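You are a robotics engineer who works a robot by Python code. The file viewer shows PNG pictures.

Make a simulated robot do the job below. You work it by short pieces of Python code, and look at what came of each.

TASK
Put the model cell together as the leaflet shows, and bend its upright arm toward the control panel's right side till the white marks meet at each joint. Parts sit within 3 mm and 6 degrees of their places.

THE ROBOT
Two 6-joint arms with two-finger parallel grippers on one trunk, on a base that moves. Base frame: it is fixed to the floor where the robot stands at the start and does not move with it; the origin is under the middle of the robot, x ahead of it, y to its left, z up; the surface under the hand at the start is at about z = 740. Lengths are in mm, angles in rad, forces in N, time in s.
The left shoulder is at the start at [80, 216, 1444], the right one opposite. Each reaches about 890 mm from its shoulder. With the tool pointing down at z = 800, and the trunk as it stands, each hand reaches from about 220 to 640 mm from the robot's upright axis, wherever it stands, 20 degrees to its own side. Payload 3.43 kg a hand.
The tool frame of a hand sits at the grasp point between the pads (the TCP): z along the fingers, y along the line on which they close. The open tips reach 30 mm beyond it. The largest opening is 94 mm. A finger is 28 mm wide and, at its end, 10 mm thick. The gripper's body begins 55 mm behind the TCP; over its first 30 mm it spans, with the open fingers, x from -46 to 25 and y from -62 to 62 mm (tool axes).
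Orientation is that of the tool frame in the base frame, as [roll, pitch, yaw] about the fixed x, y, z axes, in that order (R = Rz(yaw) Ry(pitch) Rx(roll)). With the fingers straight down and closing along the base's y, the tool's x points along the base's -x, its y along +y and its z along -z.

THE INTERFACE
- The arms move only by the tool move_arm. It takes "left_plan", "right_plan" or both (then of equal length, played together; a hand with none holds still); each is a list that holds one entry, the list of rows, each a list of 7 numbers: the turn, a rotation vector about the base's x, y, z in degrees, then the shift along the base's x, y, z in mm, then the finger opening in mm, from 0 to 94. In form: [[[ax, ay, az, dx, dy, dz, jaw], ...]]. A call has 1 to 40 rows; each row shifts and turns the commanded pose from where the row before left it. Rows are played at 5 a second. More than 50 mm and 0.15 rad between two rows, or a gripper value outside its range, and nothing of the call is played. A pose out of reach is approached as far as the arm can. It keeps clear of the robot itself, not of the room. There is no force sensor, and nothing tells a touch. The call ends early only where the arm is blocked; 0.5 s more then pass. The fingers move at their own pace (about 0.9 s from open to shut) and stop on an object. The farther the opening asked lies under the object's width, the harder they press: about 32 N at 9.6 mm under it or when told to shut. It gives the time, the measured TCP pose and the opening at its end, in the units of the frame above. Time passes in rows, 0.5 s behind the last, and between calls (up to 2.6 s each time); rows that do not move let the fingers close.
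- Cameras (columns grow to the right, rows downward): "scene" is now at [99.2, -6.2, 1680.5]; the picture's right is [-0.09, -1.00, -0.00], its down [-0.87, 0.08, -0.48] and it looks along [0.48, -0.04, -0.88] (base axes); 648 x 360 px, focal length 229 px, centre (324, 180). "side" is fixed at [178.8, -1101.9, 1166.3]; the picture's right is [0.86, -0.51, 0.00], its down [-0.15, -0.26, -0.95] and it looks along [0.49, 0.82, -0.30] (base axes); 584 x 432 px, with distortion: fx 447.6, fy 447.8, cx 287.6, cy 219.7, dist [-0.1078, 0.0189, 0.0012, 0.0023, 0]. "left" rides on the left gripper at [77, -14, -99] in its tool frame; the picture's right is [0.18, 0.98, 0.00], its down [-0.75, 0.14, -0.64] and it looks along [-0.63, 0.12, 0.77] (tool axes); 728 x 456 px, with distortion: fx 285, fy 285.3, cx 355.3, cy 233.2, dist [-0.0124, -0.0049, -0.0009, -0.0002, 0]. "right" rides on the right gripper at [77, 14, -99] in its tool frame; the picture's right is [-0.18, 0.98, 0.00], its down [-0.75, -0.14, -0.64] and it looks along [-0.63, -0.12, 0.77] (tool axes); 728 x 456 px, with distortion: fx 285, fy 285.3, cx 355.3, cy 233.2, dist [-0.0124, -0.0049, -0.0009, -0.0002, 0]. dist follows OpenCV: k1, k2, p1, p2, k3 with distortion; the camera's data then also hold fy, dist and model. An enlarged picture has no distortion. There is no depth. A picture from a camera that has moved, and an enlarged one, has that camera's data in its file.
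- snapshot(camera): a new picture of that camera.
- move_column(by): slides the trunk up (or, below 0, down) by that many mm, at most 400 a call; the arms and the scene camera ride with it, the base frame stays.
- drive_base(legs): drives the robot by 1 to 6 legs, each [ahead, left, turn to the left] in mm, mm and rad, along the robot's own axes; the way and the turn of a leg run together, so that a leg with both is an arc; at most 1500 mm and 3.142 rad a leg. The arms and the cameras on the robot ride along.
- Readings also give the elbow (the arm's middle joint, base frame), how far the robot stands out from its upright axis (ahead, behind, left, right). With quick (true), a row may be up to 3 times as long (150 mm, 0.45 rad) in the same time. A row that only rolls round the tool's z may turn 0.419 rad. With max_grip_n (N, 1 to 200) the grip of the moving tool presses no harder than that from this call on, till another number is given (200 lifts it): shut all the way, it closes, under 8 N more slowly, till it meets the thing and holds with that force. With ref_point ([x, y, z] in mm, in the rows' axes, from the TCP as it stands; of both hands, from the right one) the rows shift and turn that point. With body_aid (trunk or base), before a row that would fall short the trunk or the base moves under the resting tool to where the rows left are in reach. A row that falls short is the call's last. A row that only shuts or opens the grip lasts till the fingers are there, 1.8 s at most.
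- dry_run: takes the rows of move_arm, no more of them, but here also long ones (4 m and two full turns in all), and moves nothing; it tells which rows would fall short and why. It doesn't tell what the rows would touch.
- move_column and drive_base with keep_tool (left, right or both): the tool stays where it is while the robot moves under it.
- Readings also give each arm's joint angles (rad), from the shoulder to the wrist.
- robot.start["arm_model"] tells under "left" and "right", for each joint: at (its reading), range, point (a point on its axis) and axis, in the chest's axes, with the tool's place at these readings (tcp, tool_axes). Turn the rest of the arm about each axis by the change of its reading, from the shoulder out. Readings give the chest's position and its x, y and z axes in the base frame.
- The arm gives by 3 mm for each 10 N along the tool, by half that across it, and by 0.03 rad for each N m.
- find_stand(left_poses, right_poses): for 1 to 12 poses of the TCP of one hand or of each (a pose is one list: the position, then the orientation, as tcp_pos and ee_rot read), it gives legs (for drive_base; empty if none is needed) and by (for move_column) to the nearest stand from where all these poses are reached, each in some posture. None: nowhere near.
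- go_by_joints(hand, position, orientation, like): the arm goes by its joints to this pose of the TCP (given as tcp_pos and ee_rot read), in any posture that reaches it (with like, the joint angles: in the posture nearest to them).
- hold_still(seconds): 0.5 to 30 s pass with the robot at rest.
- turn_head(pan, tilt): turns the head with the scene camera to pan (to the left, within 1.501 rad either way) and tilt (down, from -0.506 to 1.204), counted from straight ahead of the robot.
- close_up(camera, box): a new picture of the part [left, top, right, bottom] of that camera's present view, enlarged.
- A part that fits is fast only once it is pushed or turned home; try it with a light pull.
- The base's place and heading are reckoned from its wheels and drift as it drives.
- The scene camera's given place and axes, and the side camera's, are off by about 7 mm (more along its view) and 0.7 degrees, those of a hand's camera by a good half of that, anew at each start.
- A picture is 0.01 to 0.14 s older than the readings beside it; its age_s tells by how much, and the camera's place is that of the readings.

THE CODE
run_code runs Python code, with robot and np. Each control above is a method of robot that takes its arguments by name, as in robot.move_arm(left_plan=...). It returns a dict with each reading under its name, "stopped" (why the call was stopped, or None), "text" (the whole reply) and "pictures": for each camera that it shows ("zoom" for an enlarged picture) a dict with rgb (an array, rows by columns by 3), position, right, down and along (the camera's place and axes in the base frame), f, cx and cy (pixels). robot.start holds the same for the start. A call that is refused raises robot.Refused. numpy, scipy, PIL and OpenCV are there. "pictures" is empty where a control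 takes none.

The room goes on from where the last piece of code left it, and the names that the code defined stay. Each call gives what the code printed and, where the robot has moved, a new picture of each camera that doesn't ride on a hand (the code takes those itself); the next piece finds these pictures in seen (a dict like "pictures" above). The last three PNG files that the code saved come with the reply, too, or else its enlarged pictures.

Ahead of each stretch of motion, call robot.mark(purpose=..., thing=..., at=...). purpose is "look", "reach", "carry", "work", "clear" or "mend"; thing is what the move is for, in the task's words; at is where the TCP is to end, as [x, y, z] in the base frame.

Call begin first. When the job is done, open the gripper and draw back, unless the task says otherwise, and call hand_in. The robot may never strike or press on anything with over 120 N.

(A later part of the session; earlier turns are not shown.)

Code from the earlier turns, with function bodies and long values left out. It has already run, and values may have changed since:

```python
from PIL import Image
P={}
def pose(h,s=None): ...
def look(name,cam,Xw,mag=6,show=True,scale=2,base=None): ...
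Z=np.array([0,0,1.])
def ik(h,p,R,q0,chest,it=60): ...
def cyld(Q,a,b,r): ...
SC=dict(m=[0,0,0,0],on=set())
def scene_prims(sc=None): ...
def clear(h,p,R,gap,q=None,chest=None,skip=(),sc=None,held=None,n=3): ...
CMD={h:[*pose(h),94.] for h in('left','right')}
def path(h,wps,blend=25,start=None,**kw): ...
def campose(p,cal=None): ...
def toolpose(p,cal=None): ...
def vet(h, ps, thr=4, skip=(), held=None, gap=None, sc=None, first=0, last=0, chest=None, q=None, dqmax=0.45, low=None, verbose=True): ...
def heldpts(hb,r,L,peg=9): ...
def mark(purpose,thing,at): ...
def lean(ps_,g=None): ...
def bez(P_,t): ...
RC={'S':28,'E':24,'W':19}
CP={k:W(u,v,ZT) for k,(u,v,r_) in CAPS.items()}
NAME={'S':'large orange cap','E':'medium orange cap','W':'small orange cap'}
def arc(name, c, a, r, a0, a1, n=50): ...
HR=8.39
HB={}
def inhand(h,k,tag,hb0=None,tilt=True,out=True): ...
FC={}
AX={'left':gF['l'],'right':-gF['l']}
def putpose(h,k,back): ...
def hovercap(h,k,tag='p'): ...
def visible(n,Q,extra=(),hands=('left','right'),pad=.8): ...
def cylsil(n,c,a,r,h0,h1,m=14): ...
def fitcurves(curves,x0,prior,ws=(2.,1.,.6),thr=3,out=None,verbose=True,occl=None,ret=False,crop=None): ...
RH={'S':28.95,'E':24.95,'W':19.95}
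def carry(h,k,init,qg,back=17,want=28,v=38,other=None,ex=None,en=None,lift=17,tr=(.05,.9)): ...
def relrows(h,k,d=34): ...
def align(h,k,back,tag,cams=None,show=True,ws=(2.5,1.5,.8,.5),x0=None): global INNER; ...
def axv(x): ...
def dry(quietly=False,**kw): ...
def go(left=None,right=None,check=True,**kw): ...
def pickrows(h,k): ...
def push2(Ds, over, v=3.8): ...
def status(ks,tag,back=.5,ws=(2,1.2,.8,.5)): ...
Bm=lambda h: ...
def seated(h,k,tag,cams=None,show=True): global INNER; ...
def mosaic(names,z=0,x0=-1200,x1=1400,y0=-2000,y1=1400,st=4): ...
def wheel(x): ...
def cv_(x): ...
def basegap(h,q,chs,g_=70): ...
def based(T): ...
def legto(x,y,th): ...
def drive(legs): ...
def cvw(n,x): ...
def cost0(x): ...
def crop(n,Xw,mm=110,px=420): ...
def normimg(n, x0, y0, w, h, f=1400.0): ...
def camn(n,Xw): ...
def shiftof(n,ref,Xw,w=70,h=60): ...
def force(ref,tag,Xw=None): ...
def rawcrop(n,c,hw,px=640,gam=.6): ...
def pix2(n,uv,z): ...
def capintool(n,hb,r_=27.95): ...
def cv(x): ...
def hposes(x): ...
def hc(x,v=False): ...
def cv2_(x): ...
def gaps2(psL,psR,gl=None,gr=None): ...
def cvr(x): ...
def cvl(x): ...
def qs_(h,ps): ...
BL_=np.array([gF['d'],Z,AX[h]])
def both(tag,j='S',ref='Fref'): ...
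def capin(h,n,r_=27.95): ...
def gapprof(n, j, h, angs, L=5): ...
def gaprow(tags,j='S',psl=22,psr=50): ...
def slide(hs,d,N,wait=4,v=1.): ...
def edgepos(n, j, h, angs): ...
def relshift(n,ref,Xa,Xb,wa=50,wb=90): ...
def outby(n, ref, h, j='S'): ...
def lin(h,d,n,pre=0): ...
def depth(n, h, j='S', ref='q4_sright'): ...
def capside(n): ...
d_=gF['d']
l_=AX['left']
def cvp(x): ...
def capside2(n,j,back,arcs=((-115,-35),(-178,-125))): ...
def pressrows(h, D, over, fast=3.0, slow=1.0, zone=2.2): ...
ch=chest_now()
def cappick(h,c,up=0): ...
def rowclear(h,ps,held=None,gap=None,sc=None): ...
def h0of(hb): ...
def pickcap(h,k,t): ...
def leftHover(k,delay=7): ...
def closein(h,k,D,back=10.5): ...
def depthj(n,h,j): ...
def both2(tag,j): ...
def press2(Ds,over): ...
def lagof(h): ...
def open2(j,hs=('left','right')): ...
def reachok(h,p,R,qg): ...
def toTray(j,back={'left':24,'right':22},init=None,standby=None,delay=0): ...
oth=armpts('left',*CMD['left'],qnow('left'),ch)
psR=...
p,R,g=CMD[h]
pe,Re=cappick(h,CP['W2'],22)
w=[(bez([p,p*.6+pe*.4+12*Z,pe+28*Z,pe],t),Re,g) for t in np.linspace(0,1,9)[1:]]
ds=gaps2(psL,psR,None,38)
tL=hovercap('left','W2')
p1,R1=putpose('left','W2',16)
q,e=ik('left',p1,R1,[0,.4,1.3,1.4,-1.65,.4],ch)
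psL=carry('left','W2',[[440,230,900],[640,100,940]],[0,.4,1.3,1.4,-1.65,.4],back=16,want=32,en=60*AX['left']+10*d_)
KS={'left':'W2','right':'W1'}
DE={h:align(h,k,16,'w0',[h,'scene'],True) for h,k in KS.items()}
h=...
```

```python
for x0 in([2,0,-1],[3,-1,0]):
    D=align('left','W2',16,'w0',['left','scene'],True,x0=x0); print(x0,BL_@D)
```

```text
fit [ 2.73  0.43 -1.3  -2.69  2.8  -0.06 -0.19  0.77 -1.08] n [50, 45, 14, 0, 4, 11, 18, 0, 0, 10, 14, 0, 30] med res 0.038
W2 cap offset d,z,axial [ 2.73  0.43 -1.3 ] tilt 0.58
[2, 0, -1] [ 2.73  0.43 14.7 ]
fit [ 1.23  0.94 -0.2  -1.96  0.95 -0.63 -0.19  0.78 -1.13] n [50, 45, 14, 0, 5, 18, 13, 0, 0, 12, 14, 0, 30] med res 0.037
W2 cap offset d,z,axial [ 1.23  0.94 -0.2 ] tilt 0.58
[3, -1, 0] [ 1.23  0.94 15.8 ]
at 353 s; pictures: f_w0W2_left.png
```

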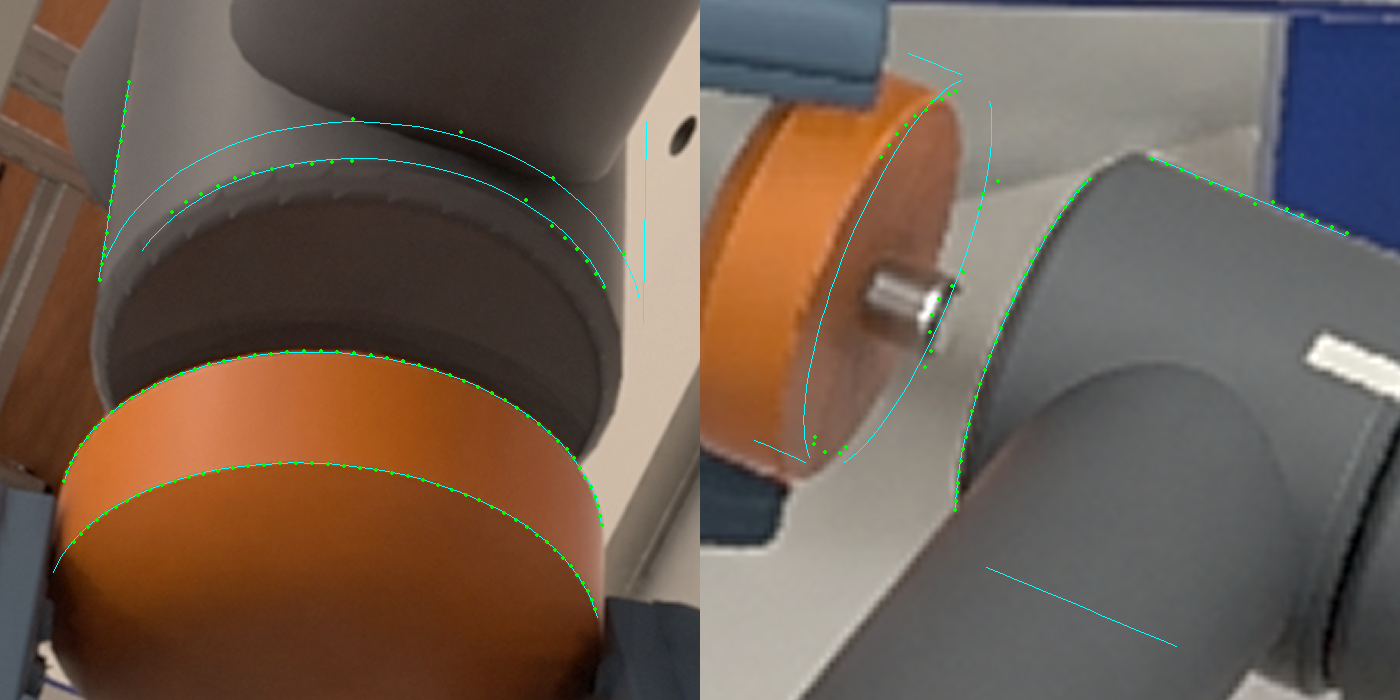

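```python
def align2(h,k,back,tag,r0=None,x0=None,free=True,show=True,ws=(2.5,1.5,1,.6),shoot=True,inner=(-100,100),outer=(-75,75),sil=True):
    j=k[0]; a=AX[h]; c=FC[j,h]; r_=RC[j]-.05; B=np.array([d_,Z,a]); nh,ns=f'{tag}{k}_{h}',f'{tag}{k}_scene'; r0=r0 or RH[j]
    if shoot: look(nh,h,c+back*.6*a,2.5*min(1.3,28/r_),False); look(ns,'scene',c+back*.3*a,6,False)
    t,R=toolpose(P[nh]); cc=t+R@HB[h][0]; ca=R@HB[h][1]; cp=campose(P[ns])[0]; inside=(cp-c)@a<0
    def curves(x):
        D=x[:3]@B+back*a; r=r0+x[6]; ch_=cc-D; o=[(nh,arc(nh,ch_,a,r-1.5,*inner,50),ch_,'any',1),(nh,arc(nh,ch_-1.5*a,a,r,*outer,30),ch_,'any',.5)]
        if sil: o+=[(nh,Q,ch_-8*a,'any',1) for Q in cylsil(nh,ch_,a,r,-1.5,-12,8)]
        cs=c+x[3:6]; e=cs+D; o+=[(ns,Q,cs-8*a,'any',1) for Q in cylsil(ns,cs,a,r,-2.5,-27,14)]
        o+=[(ns,Q,e+4*ca,'any',1) for Q in cylsil(ns,e,ca,r_,1.,HR-1.5,6)]
        if inside: o+=[(ns,arc(ns,cs,a,r-1.5,-55,55,24),cs-20*a,'any',1),(ns,arc(ns,e,ca,r_,-65,65,24),e-30*a,'any',.7)]
        else: o+=[(ns,arc(ns,cs,a,r-1.5,120,240,24),cs-20*a,'any',1),(ns,arc(ns,e-.55*ca,ca,r_-.55,-60,60,24),e+30*a,'any',1)]
        return o
    pr=scene_prims(); base=[pr[q] for q in('mup','mfo','mfl')]+[lambda Q:cyld(Q,cc,cc+9*ca,r_)+.8]
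    x=fitcurves(curves,np.r_[x0 if x0 is not None else [0,0,0],0,0,0,0],lambda x:np.r_[x[3:6]*.04,x[6]*(.05 if free else 20)],ws=ws,occl=lambda cu:visible(cu[0],cu[1],base if cu[0]==nh else base[:3]),out=[nh,ns] if show else None)
    print(k,'offset d,z,axial',(x[:3]+[0,0,back]).round(2),'radius',round(r0+x[6],2)); return x[:3]@B+back*a
D=align2('left','W2',16,'w1',r0=19.3,x0=[-.5,.8,1.])
D=align2('right','W1',16,'w1',x0=[-1.8,1.5,.3])
```

```text
fit [-1.35  0.74  1.05 -1.16  0.86 -0.37  1.03] n [37, 7, 0, 8, 14, 0, 4, 6, 24, 24] med res 0.076
W2 offset d,z,axial [-1.35  0.74 17.05] radius 20.33
fit [-2.25  1.97  0.95  4.74 -1.28 -7.84  0.1 ] n [47, 16, 7, 7, 14, 10, 6, 0, 24, 24] med res 0.043
W1 offset d,z,axial [-2.25  1.97 16.95] radius 20.05
at 353 s; pictures: f_w1W2_left.png, f_w1W1_right.png
```

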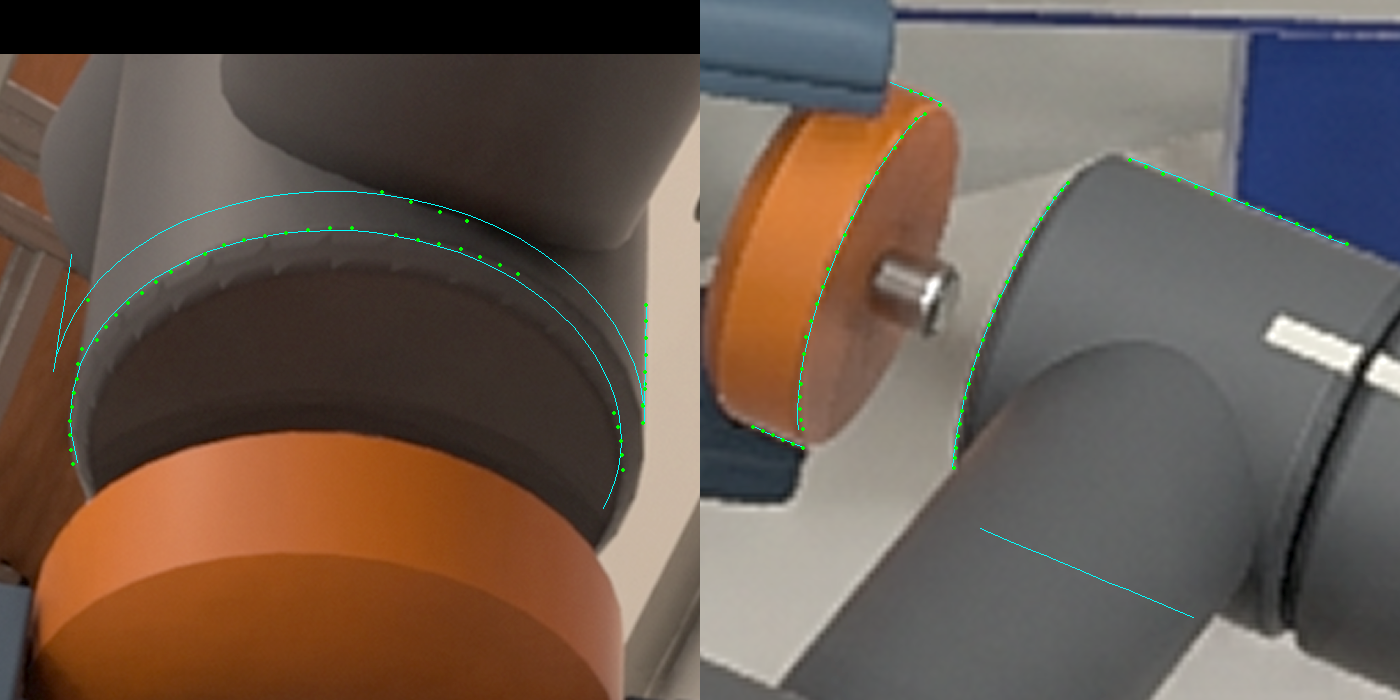

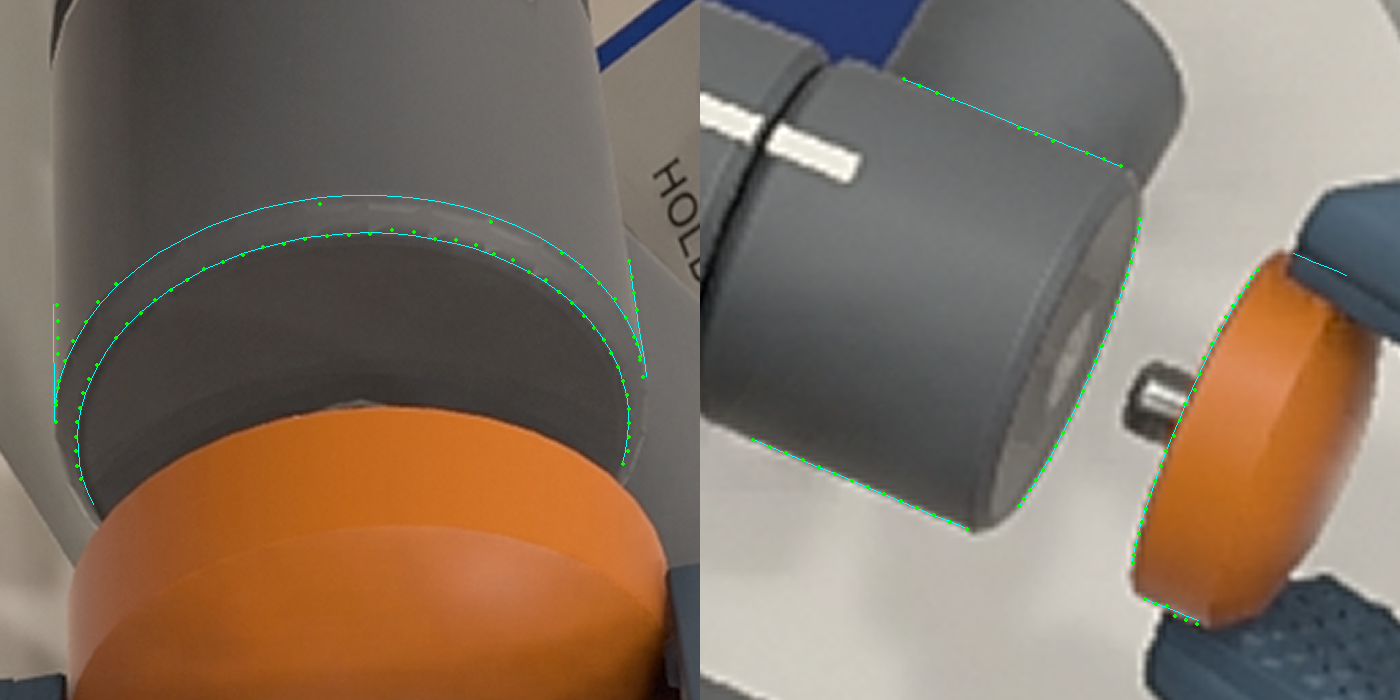

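```python
D=align2('left','W2',16,'w1',r0=19.,x0=[-2.6,1.3,.8],ws=(1.2,1,.8,.6),shoot=False)
```

```text
fit [-2.39  2.22  0.44 -1.75  1.    0.48  1.01] n [44, 25, 8, 8, 14, 0, 4, 6, 24, 24] med res 0.086
W2 offset d,z,axial [-2.39  2.22 16.44] radius 20.01
at 353 s; pictures: f_w1W2_left.png
```

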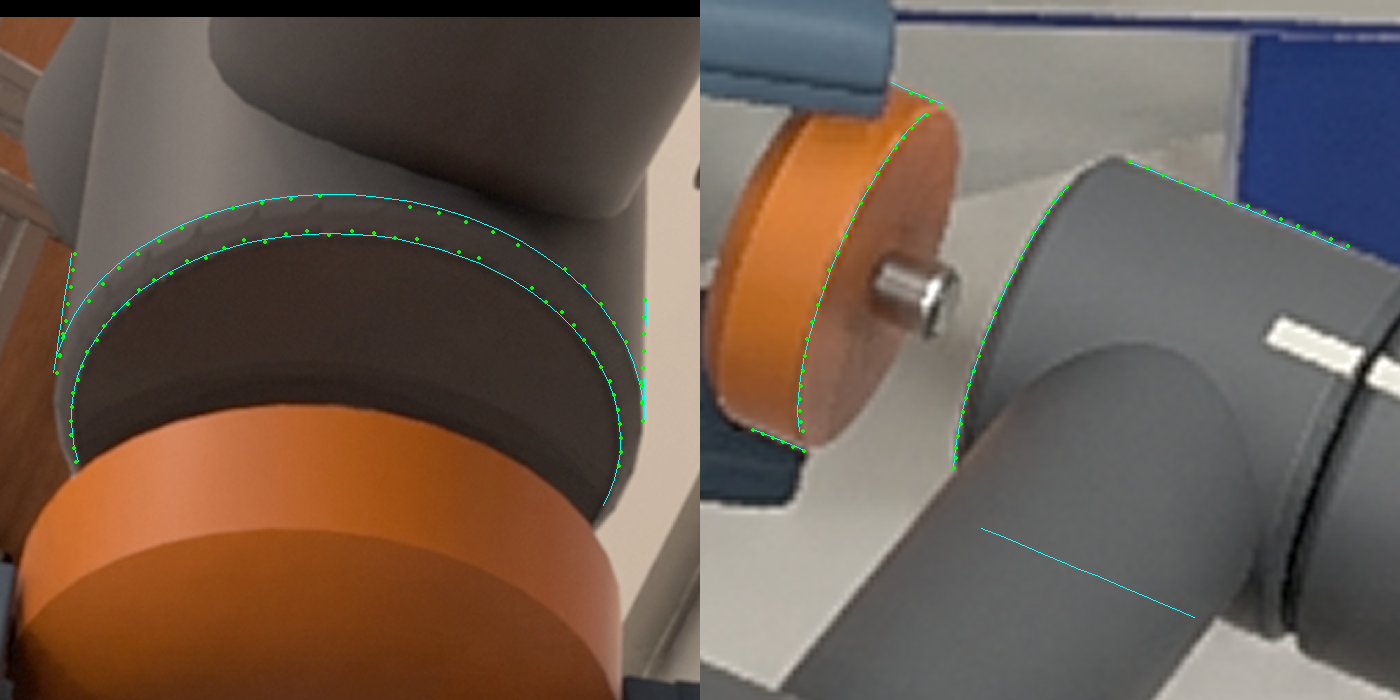

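```python
DE={'left':D,'right':-2.0*d_+1.7*Z+16.6*AX['right']}
go(**{h:closein(h,k,DE[h]) for h,k in KS.items()})
DE={h:align2(h,k,10.5,'w2',free=False,ws=(1.3,1,.8,.6)) for h,k in KS.items()}
for h,k in KS.items(): align(h,k,10.5,'w2',[h,'scene'],False,ws=(1.3,1,.8,.6))
```

```text
left [622.3 -47.4 919.6] err [-1.76  0.22 -1.24] [ 0.02  0.17 -0.01] gap 36.7 q [-0.12  0.68  0.74  1.39 -1.54  0.2 ]
right [ 539.4 -185.1  920.7] err [-1.8   0.7  -0.35] [ 0.2  -0.3   0.43] gap 36.1 q [ 0.3  -0.15  1.93  1.15 -1.01  0.93]
chest [2.7, -10.8, 1298.6] t 353.9 stopped None
fit [ 0.27 -0.74 -0.44 -3.25  1.06  2.4  -0.  ] n [44, 24, 8, 8, 14, 0, 3, 6, 22, 24] med res 0.07
W2 offset d,z,axial [ 0.27 -0.74 10.06] radius 19.95
fit [-0.92  0.76 -0.14  2.95 -0.93 -5.43  0.  ] n [44, 18, 8, 7, 14, 10, 6, 0, 23, 24] med res 0.045
W1 offset d,z,axial [-0.92  0.76 10.36] radius 19.95
fit [ 0.32 -0.72 -0.53  1.85 -0.31  0.1  -1.32  0.81  0.05] n [48, 44, 14, 2, 30, 30, 36, 3, 5, 9, 14, 0, 28] med res 0.044
W2 cap offset d,z,axial [ 0.32 -0.72 -0.53] tilt 0.2
fit [-0.65  0.45 -0.63  1.4   0.85 -1.23  1.5  -0.48 -3.38] n [50, 32, 13, 13, 21, 30, 36, 5, 0, 14, 8, 29] med res 0.043
W1 cap offset d,z,axial [-0.65  0.45 -0.63] tilt 0.55
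at 354 s; pictures: scene, side, f_w2W2_left.png, f_w2W1_right.png
```

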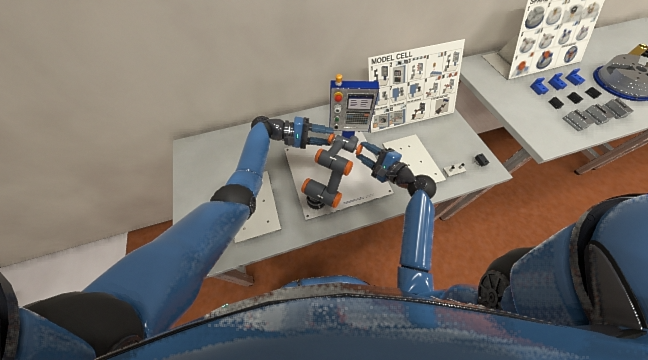

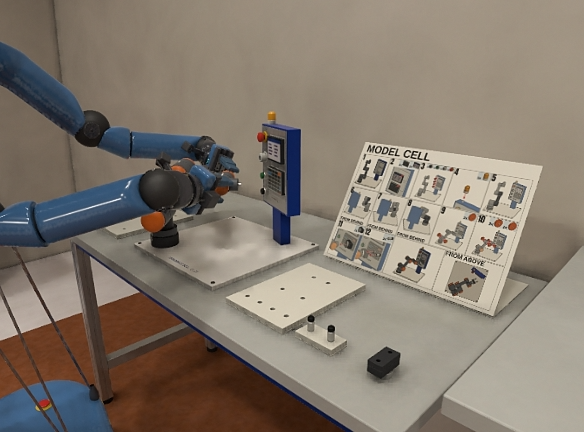

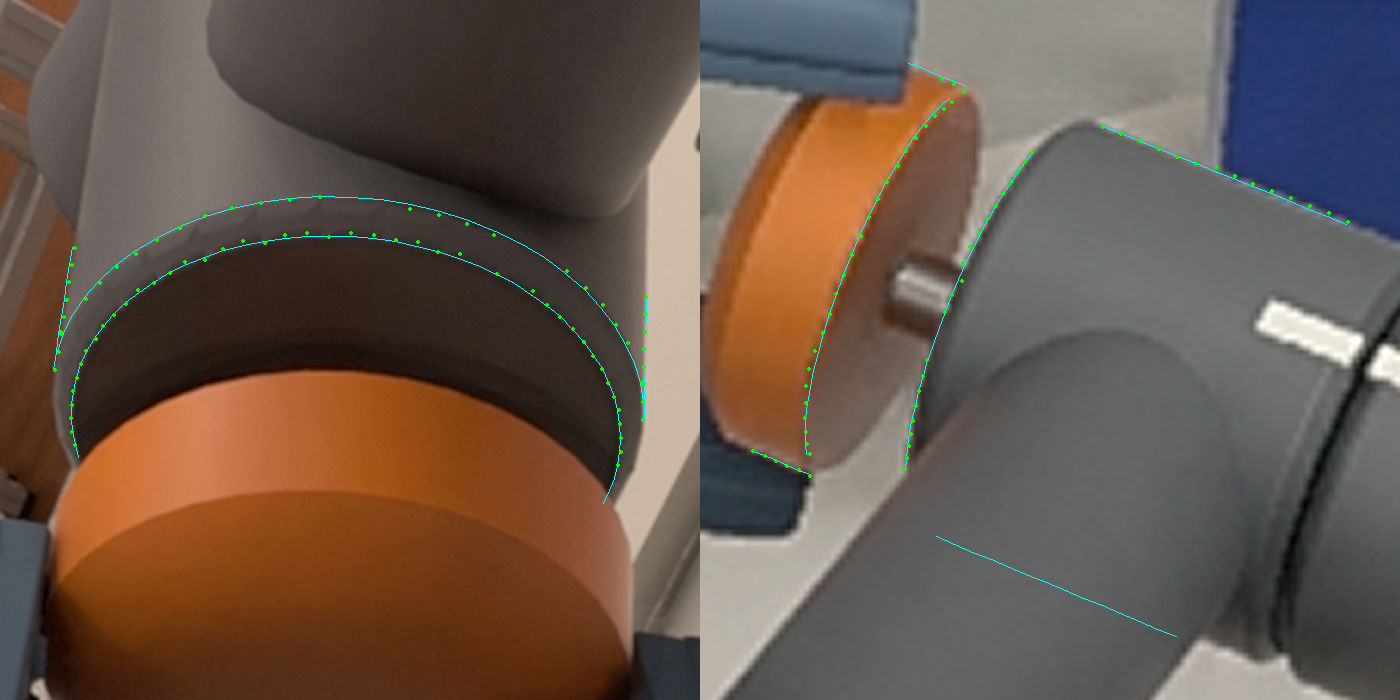

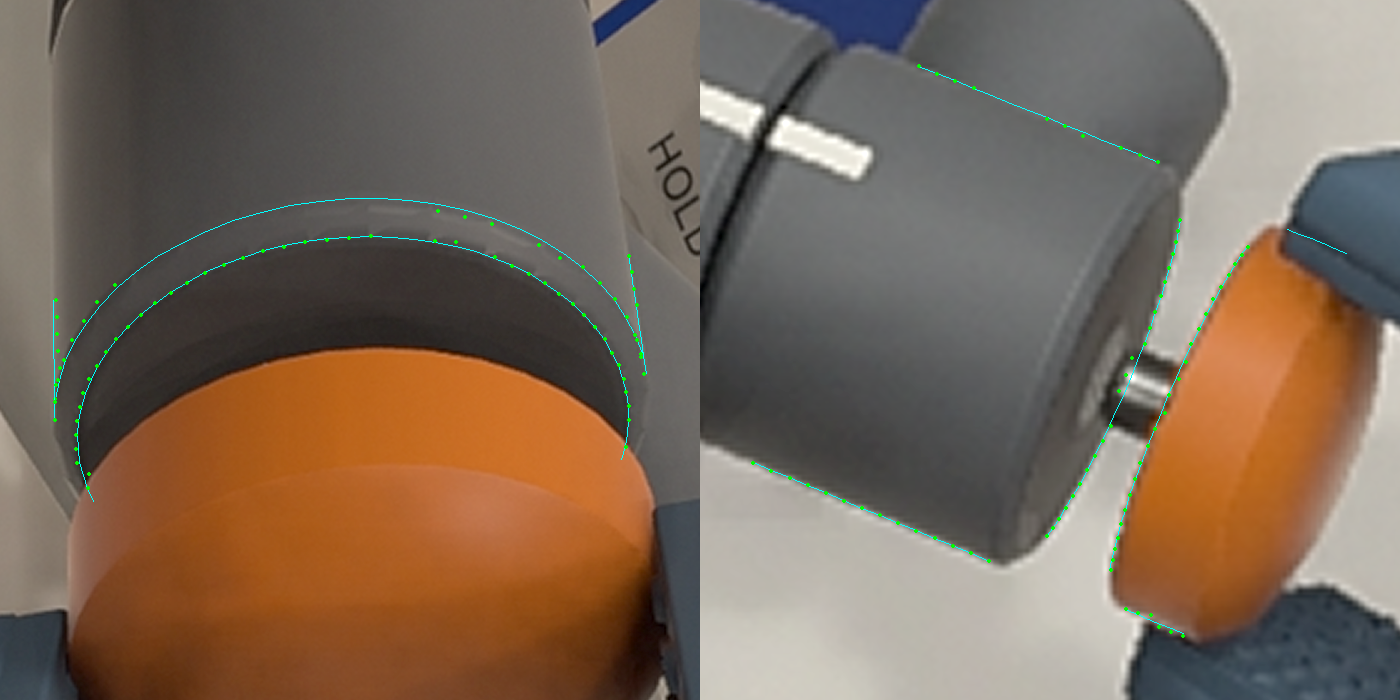

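```python
DE={'left':.3*d_-.7*Z+10*AX['left'],'right':-.75*d_+.6*Z+10.1*AX['right']}
E0={h:(pose(h)[0]-CMD[h][0])@AX[h] for h in KS}
pl_=press2(DE,2.1); mark('carry',NAME['W'],pl_['right'][-1][0]); go(**pl_); both2('w3','W')
```

```text
left [617.9 -54.7 921. ] err [ 0.26  2.83 -0.54] [ 0.02  0.17 -0.12] gap 36.7 q [-0.14  0.66  0.78  1.39 -1.53  0.22]
right [ 544.3 -177.8  920. ] err [-3.75 -1.76 -0.45] [0.01 0.05 0.08] gap 36.1 q [ 0.27 -0.14  1.93  1.12 -0.98  0.95]
chest [2.9, -11.3, 1298.6] t 355.6 stopped None
w3 depth {'left': 38.02, 'right': 34.85} lag {'left': 3.28, 'right': 3.12}
left cap against tool d,z,out [-0.26  0.12  0.27]
right cap against tool d,z,out [-0.26  0.18  0.35]
at 356 s; pictures: scene, side, hist.png
```

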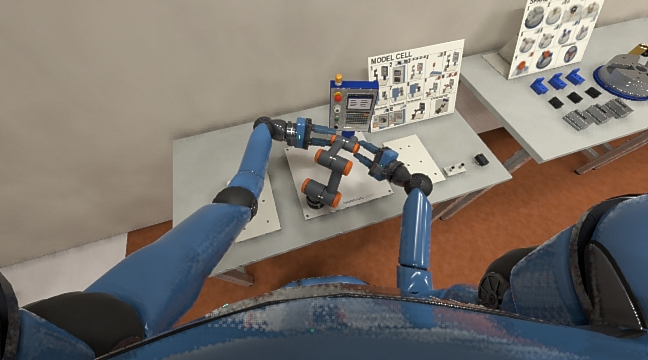

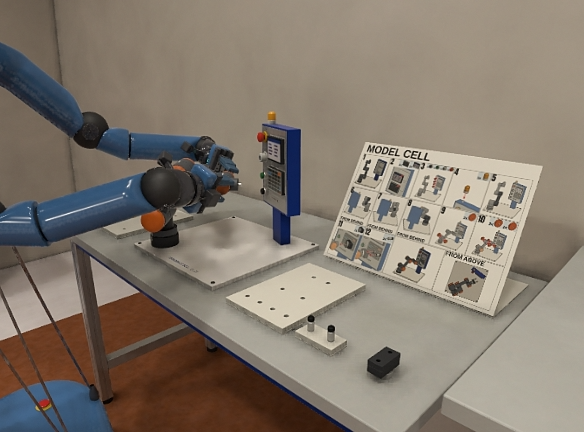

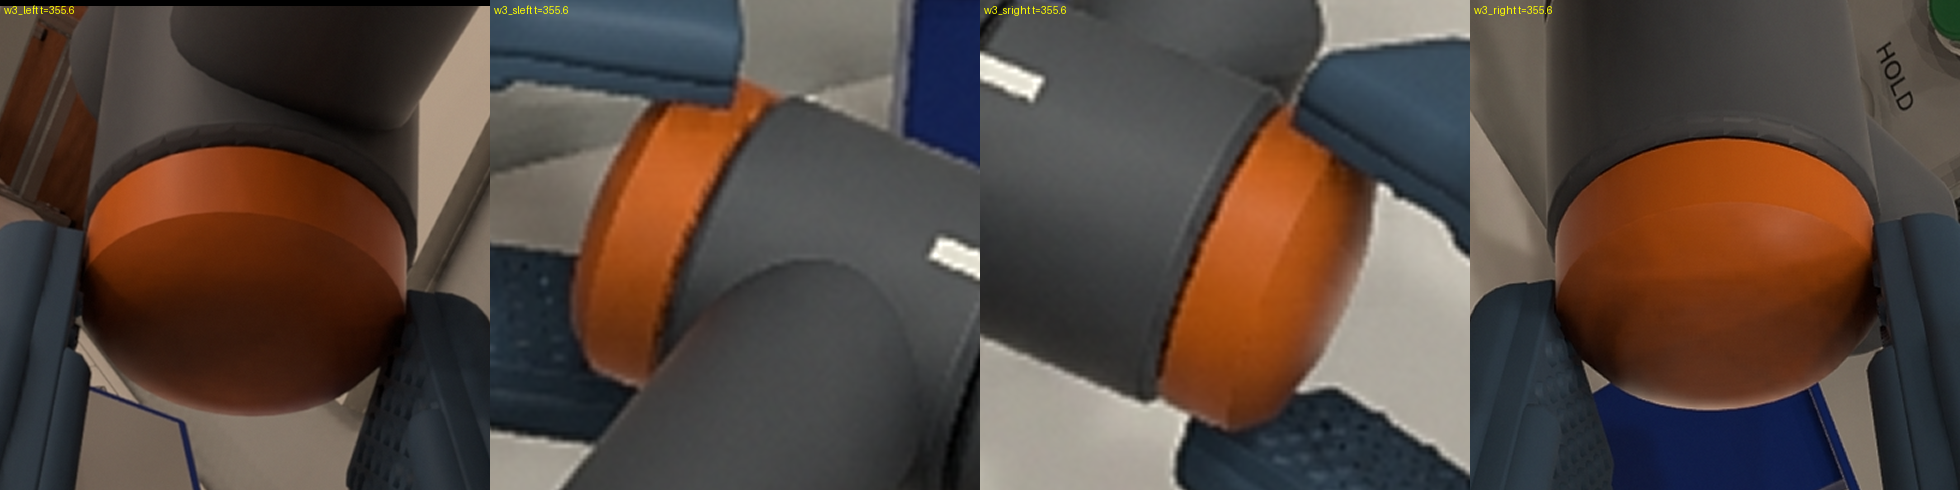

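```python
pl_={h:lin(h,lagof(h)+1.1,4) for h in KS}; mark('work',NAME['W'],pl_['right'][-1][0]); go(**pl_); both2('w4','W')
Image.fromarray(gaprow(['w3','w4'],'W',22,32)).save('hist2.png')
```

```text
left [621.8 -51.4 922.3] err [1.87 2.4  0.76] [ 0.02  0.17 -0.01] gap 36.7 q [-0.13  0.67  0.77  1.39 -1.53  0.21]
right [ 544.4 -177.8  920. ] err [-1.45  1.84 -0.45] [ 0.06 -0.15  0.25] gap 36.1 q [ 0.27 -0.14  1.93  1.13 -0.98  0.94]
chest [3.5, -9.5, 1298.8] t 356.8 stopped None
w4 depth {'left': 41.13, 'right': 34.93} lag {'left': 3.75, 'right': -1.15}
left cap against tool d,z,out [-0.52  0.29  0.57]
right cap against tool d,z,out [-0.18  0.15  0.26]
at 357 s; pictures: scene, side, hist.png, hist2.png
```

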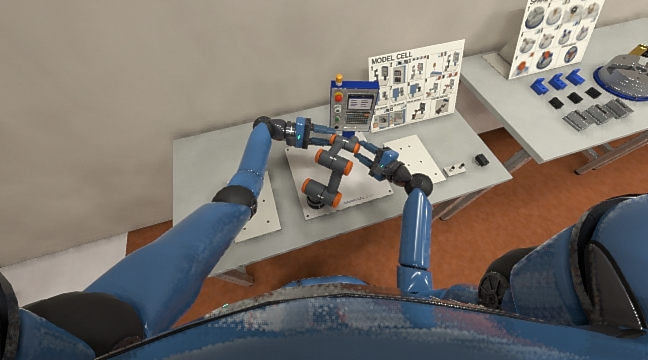

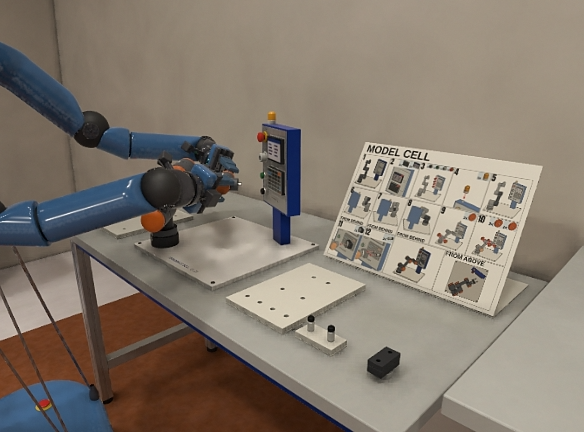

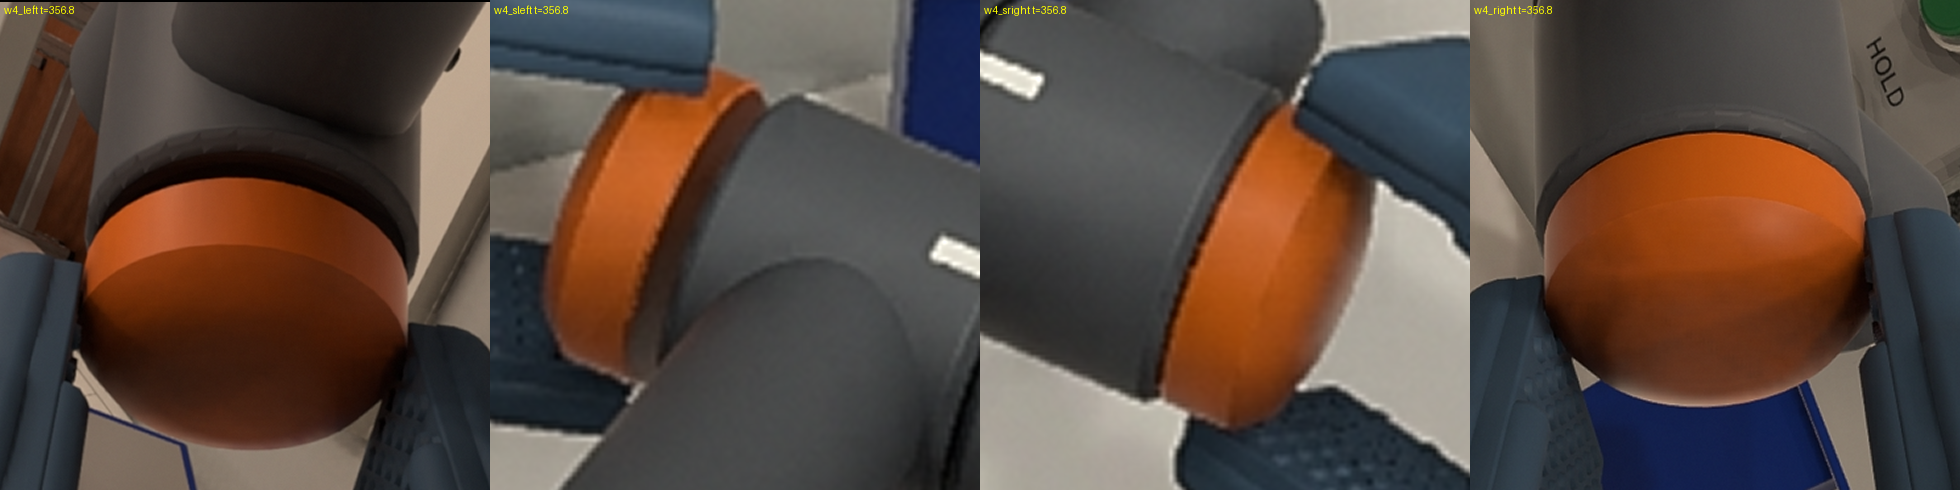

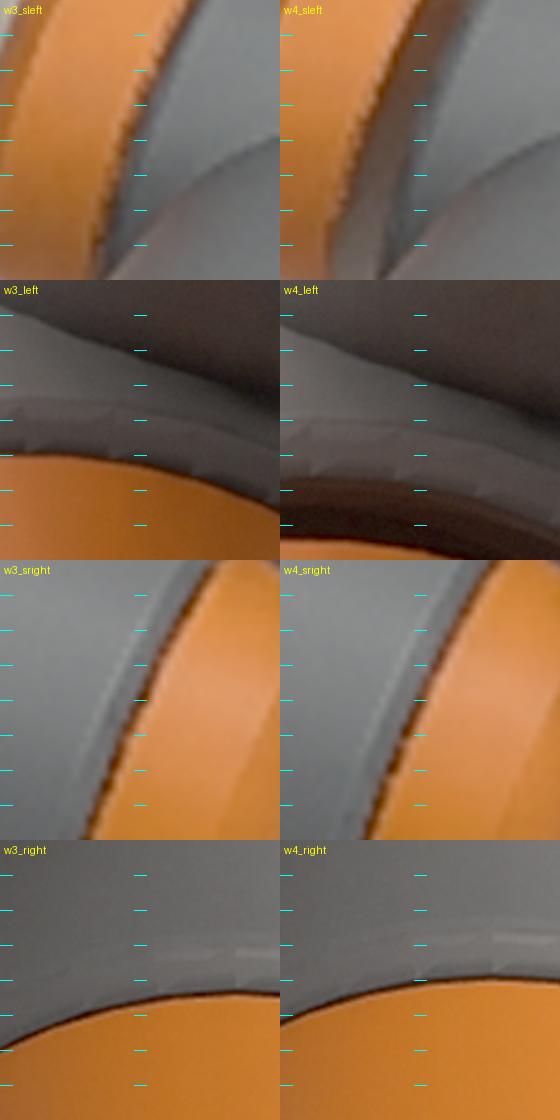

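```python
XW=(FC['W','left']+FC['W','right'])/2+20*lean(75)
for n in['w1W1_scene','w3_sright','w4_sright','w3_sleft','w4_sleft']:
    o=[]
    for Xw in(XW,FC['W','left']+28*d_-28*l_+0*Z):
        try: s,cc,_,_=shiftof(n,'w2W1_scene',Xw,60,60); o.append(((s/1400*900).round(2).tolist(),round(cc,3)))
        except Exception as e: o.append(None)
    print(n,o)
Dl=align2('left','W2',3.7,'w5',free=False,ws=(1.3,1,.8,.6),inner=(-60,60))
```

```text
w1W1_scene [([-0.2199999988079071, -0.03999999910593033], 0.993), ([-0.20999999344348907, -0.05000000074505806], 0.995)]
w3_sright [([-0.9399999976158142, -0.18000000715255737], 0.988), ([-0.9399999976158142, -0.18000000715255737], 0.991)]
w4_sright [([0.5199999809265137, -0.05000000074505806], 0.998), ([0.5400000214576721, -0.05999999865889549], 0.998)]
w3_sleft [([-0.9700000286102295, -0.17000000178813934], 0.988), ([-0.949999988079071, -0.20000000298023224], 0.991)]
w4_sleft [([0.5299999713897705, -0.03999999910593033], 0.998), ([0.5299999713897705, -0.03999999910593033], 0.998)]
fit [-0.12  0.41  0.8  -0.56  0.01 -1.    0.  ] n [50, 28, 8, 8, 14, 0, 5, 6, 23, 24] med res 0.05
W2 offset d,z,axial [-0.12  0.41  4.5 ] radius 19.95
at 357 s; pictures: f_w5W2_left.png
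```

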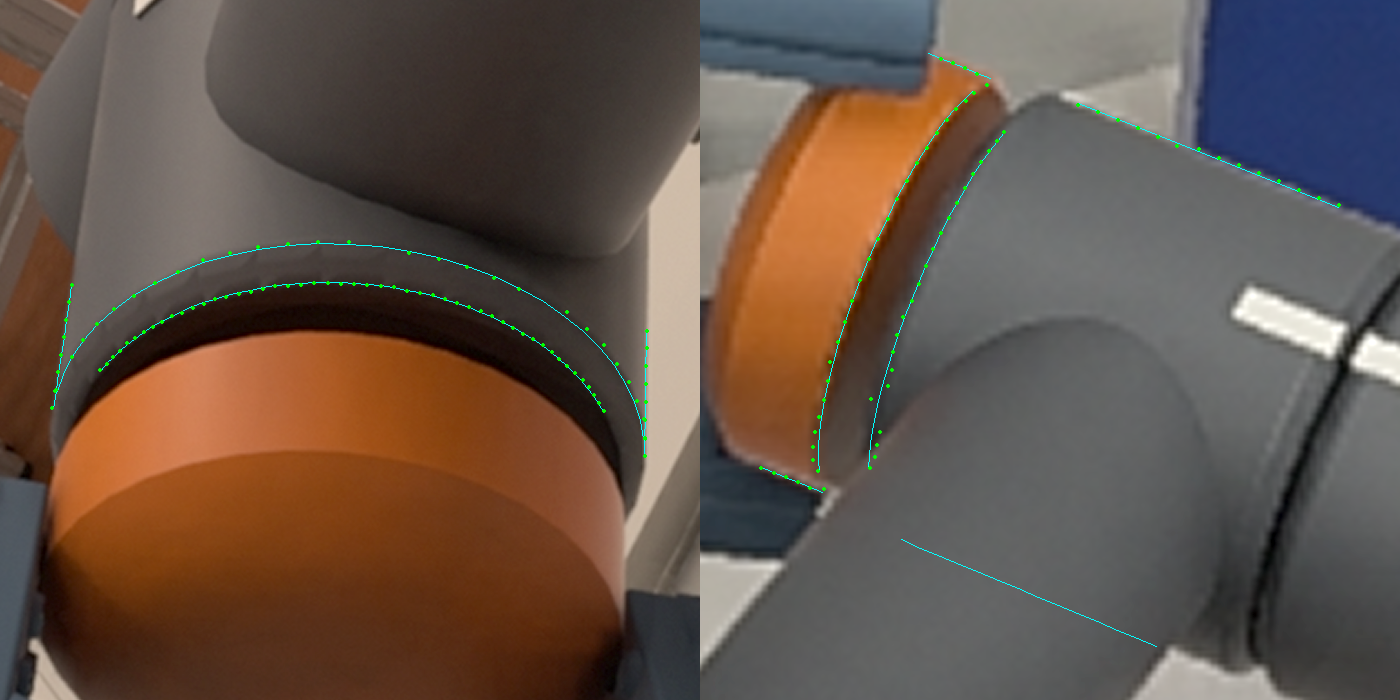

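```python
import inspect
print({h:round(lagof(h),2) for h in E0},CMD['left'][0],CMD['right'][0])
mark('mend',NAME['W'],CMD['left'][0]-5.8*AX['left'])
pL,RL,gL=CMD['left']; pR,RR,gR=CMD['right']
dl=[1.2,2.3,3.2,4.1,5.0,5.9]; dr=[.4,.8,1.2,1.9,2.6,3.2]
L=[(pL-x*AX['left']-Z*.35,RL,gL) for x in dl]; Rr=[(pR-x*AX['right'],RR,gR) for x in dr]
go(left=L,right=Rr)
both2('w6','W')
print('trunk',shiftof('w6_sright','w2W1_scene',XW,60,60)[0]*900/1400)
```

```text
{'left': 3.75, 'right': -1.15} [619.93 -53.8  921.54] [ 545.85 -179.64  920.45]
left [618.3 -54.5 921.6] err [1.45 4.33 0.41] [-0.14  0.17 -0.01] gap 36.7 q [-0.14  0.66  0.79  1.39 -1.52  0.22]
right [ 544.3 -177.8  919.9] err [-3.22 -0.89 -0.55] [ 0.15 -0.21 -0.15] gap 36.1 q [ 0.27 -0.14  1.93  1.13 -0.98  0.95]
chest [3.7, -10.0, 1299.0] t 358.1 stopped None
w6 depth {'left': 37.96, 'right': 34.88} lag {'left': 5.18, 'right': 2.1}
left cap against tool d,z,out [-0.43  0.23  0.5 ]
right cap against tool d,z,out [-0.1   0.1   0.14]
trunk [ 0.18 -0.11]
at 358 s; pictures: scene, side, hist.png
```

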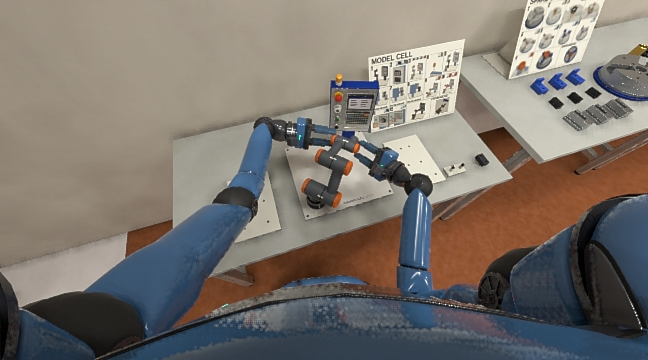

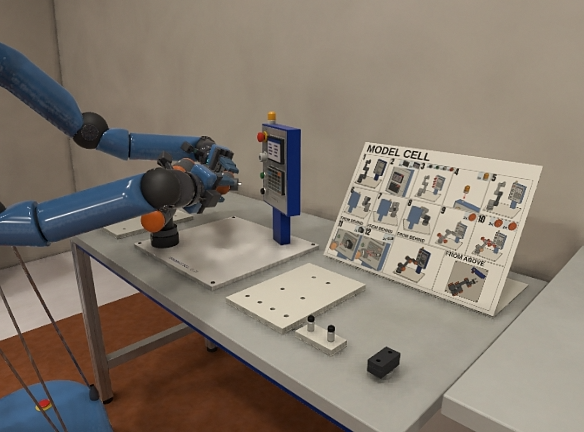

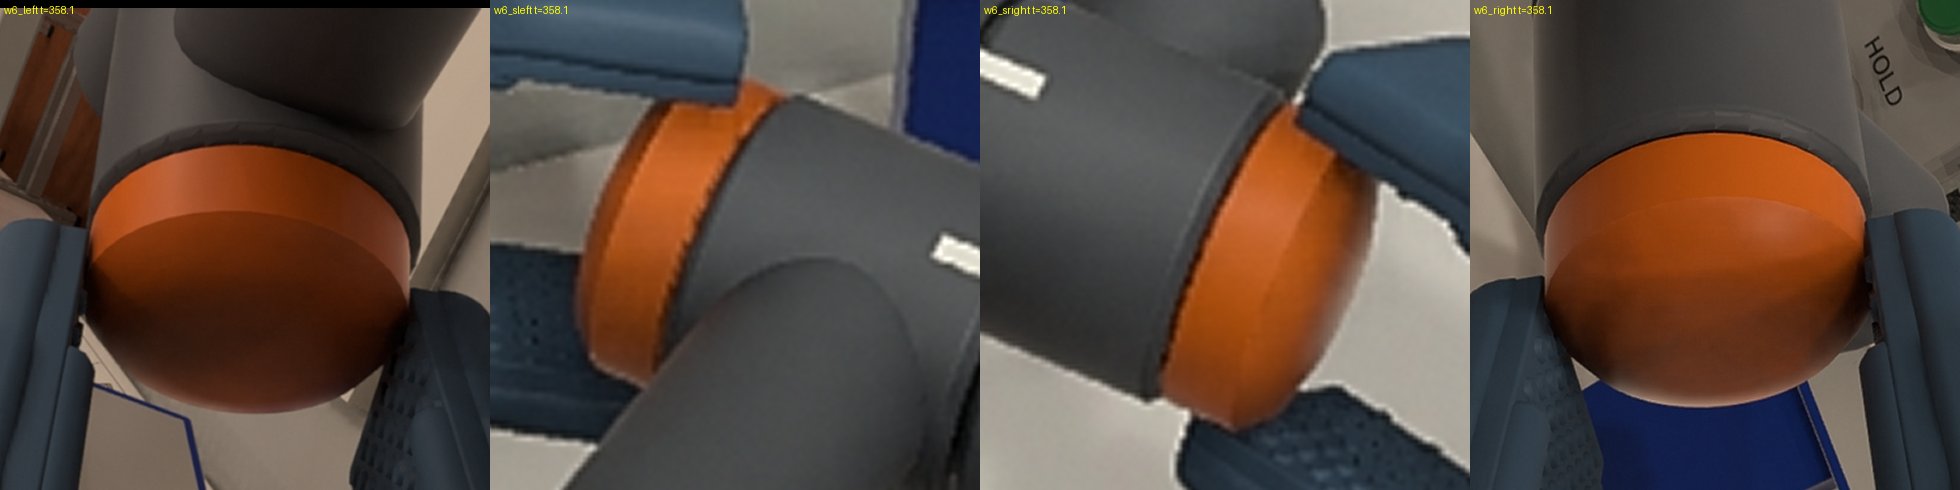

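```python
pL,RL,gL=CMD['left']; pR,RR,gR=CMD['right']
mark('work',NAME['W'],pL+3*AX['left'])
dl=[.5,.9,.9,-.6,-2.0,-3.0]; dr=[.5,.9,.9,-.3,-1.3,-2.1]
L=[(pL-x*AX['left'],RL,gL) for x in dl]; Rr=[(pR-x*AX['right'],RR,gR) for x in dr]
go(left=L,right=Rr)
both2('w7','W')
print('trunk',shiftof('w7_sright','w2W1_scene',XW,60,60)[0]*900/1400)
```

```text
left [618.3 -54.4 921.3] err [-0.11  1.87  0.11] [-0.14  0.17 -0.01] gap 36.7 q [-0.14  0.66  0.78  1.39 -1.52  0.22]
right [ 544.3 -177.8  919.8] err [-2.13  0.9  -0.65] [ 0.1  -0.36  0.03] gap 36.1 q [ 0.27 -0.14  1.93  1.13 -0.98  0.94]
chest [3.6, -9.9, 1299.1] t 359.4 stopped None
w7 depth {'left': 37.86, 'right': 34.74} lag {'left': 2.26, 'right': -0.0}
left cap against tool d,z,out [-0.63  0.35  0.79]
right cap against tool d,z,out [-0.12  0.13  0.18]
trunk [ 0.05 -0.09]
at 359 s; pictures: scene, side, hist.png
```

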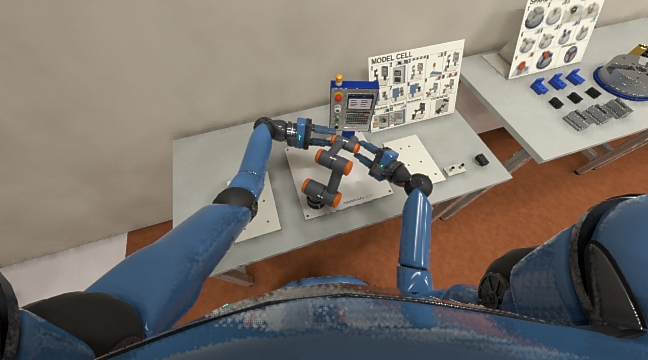

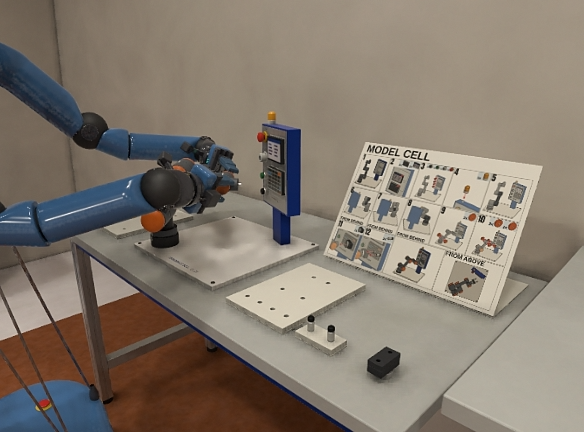

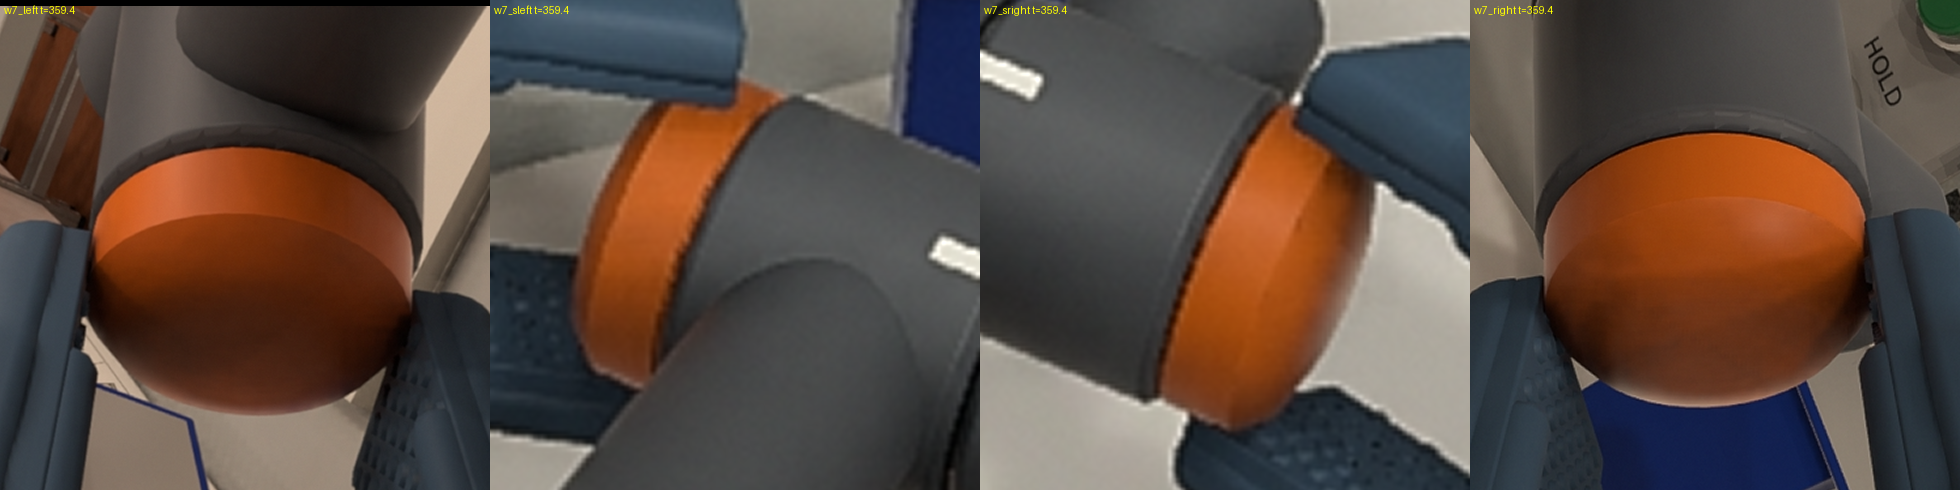

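```python
go(left=lin('left',.8,1))
both2('w8','W')
print('trunk',shiftof('w8_sright','w2W1_scene',XW,60,60)[0]*900/1400)
```

```text
left [619.8 -53.4 920.7] err [ 0.97  2.19 -0.49] [-0.14  0.17 -0.06] gap 36.7 q [-0.14  0.67  0.77  1.39 -1.52  0.21]
right [ 544.3 -177.8  919.8] err [-2.13  0.9  -0.65] [ 0.08 -0.2   0.11] gap 36.1 q [ 0.27 -0.14  1.93  1.13 -0.98  0.95]
chest [3.3, -9.6, 1299.0] t 360.0 stopped None
w8 depth {'left': 38.98, 'right': 34.86} lag {'left': 3.1, 'right': -0.0}
left cap against tool d,z,out [-0.72  0.42  0.88]
right cap against tool d,z,out [-0.12  0.13  0.19]
trunk [ 0.02 -0.14]
at 360 s; pictures: scene, side, hist.png
```

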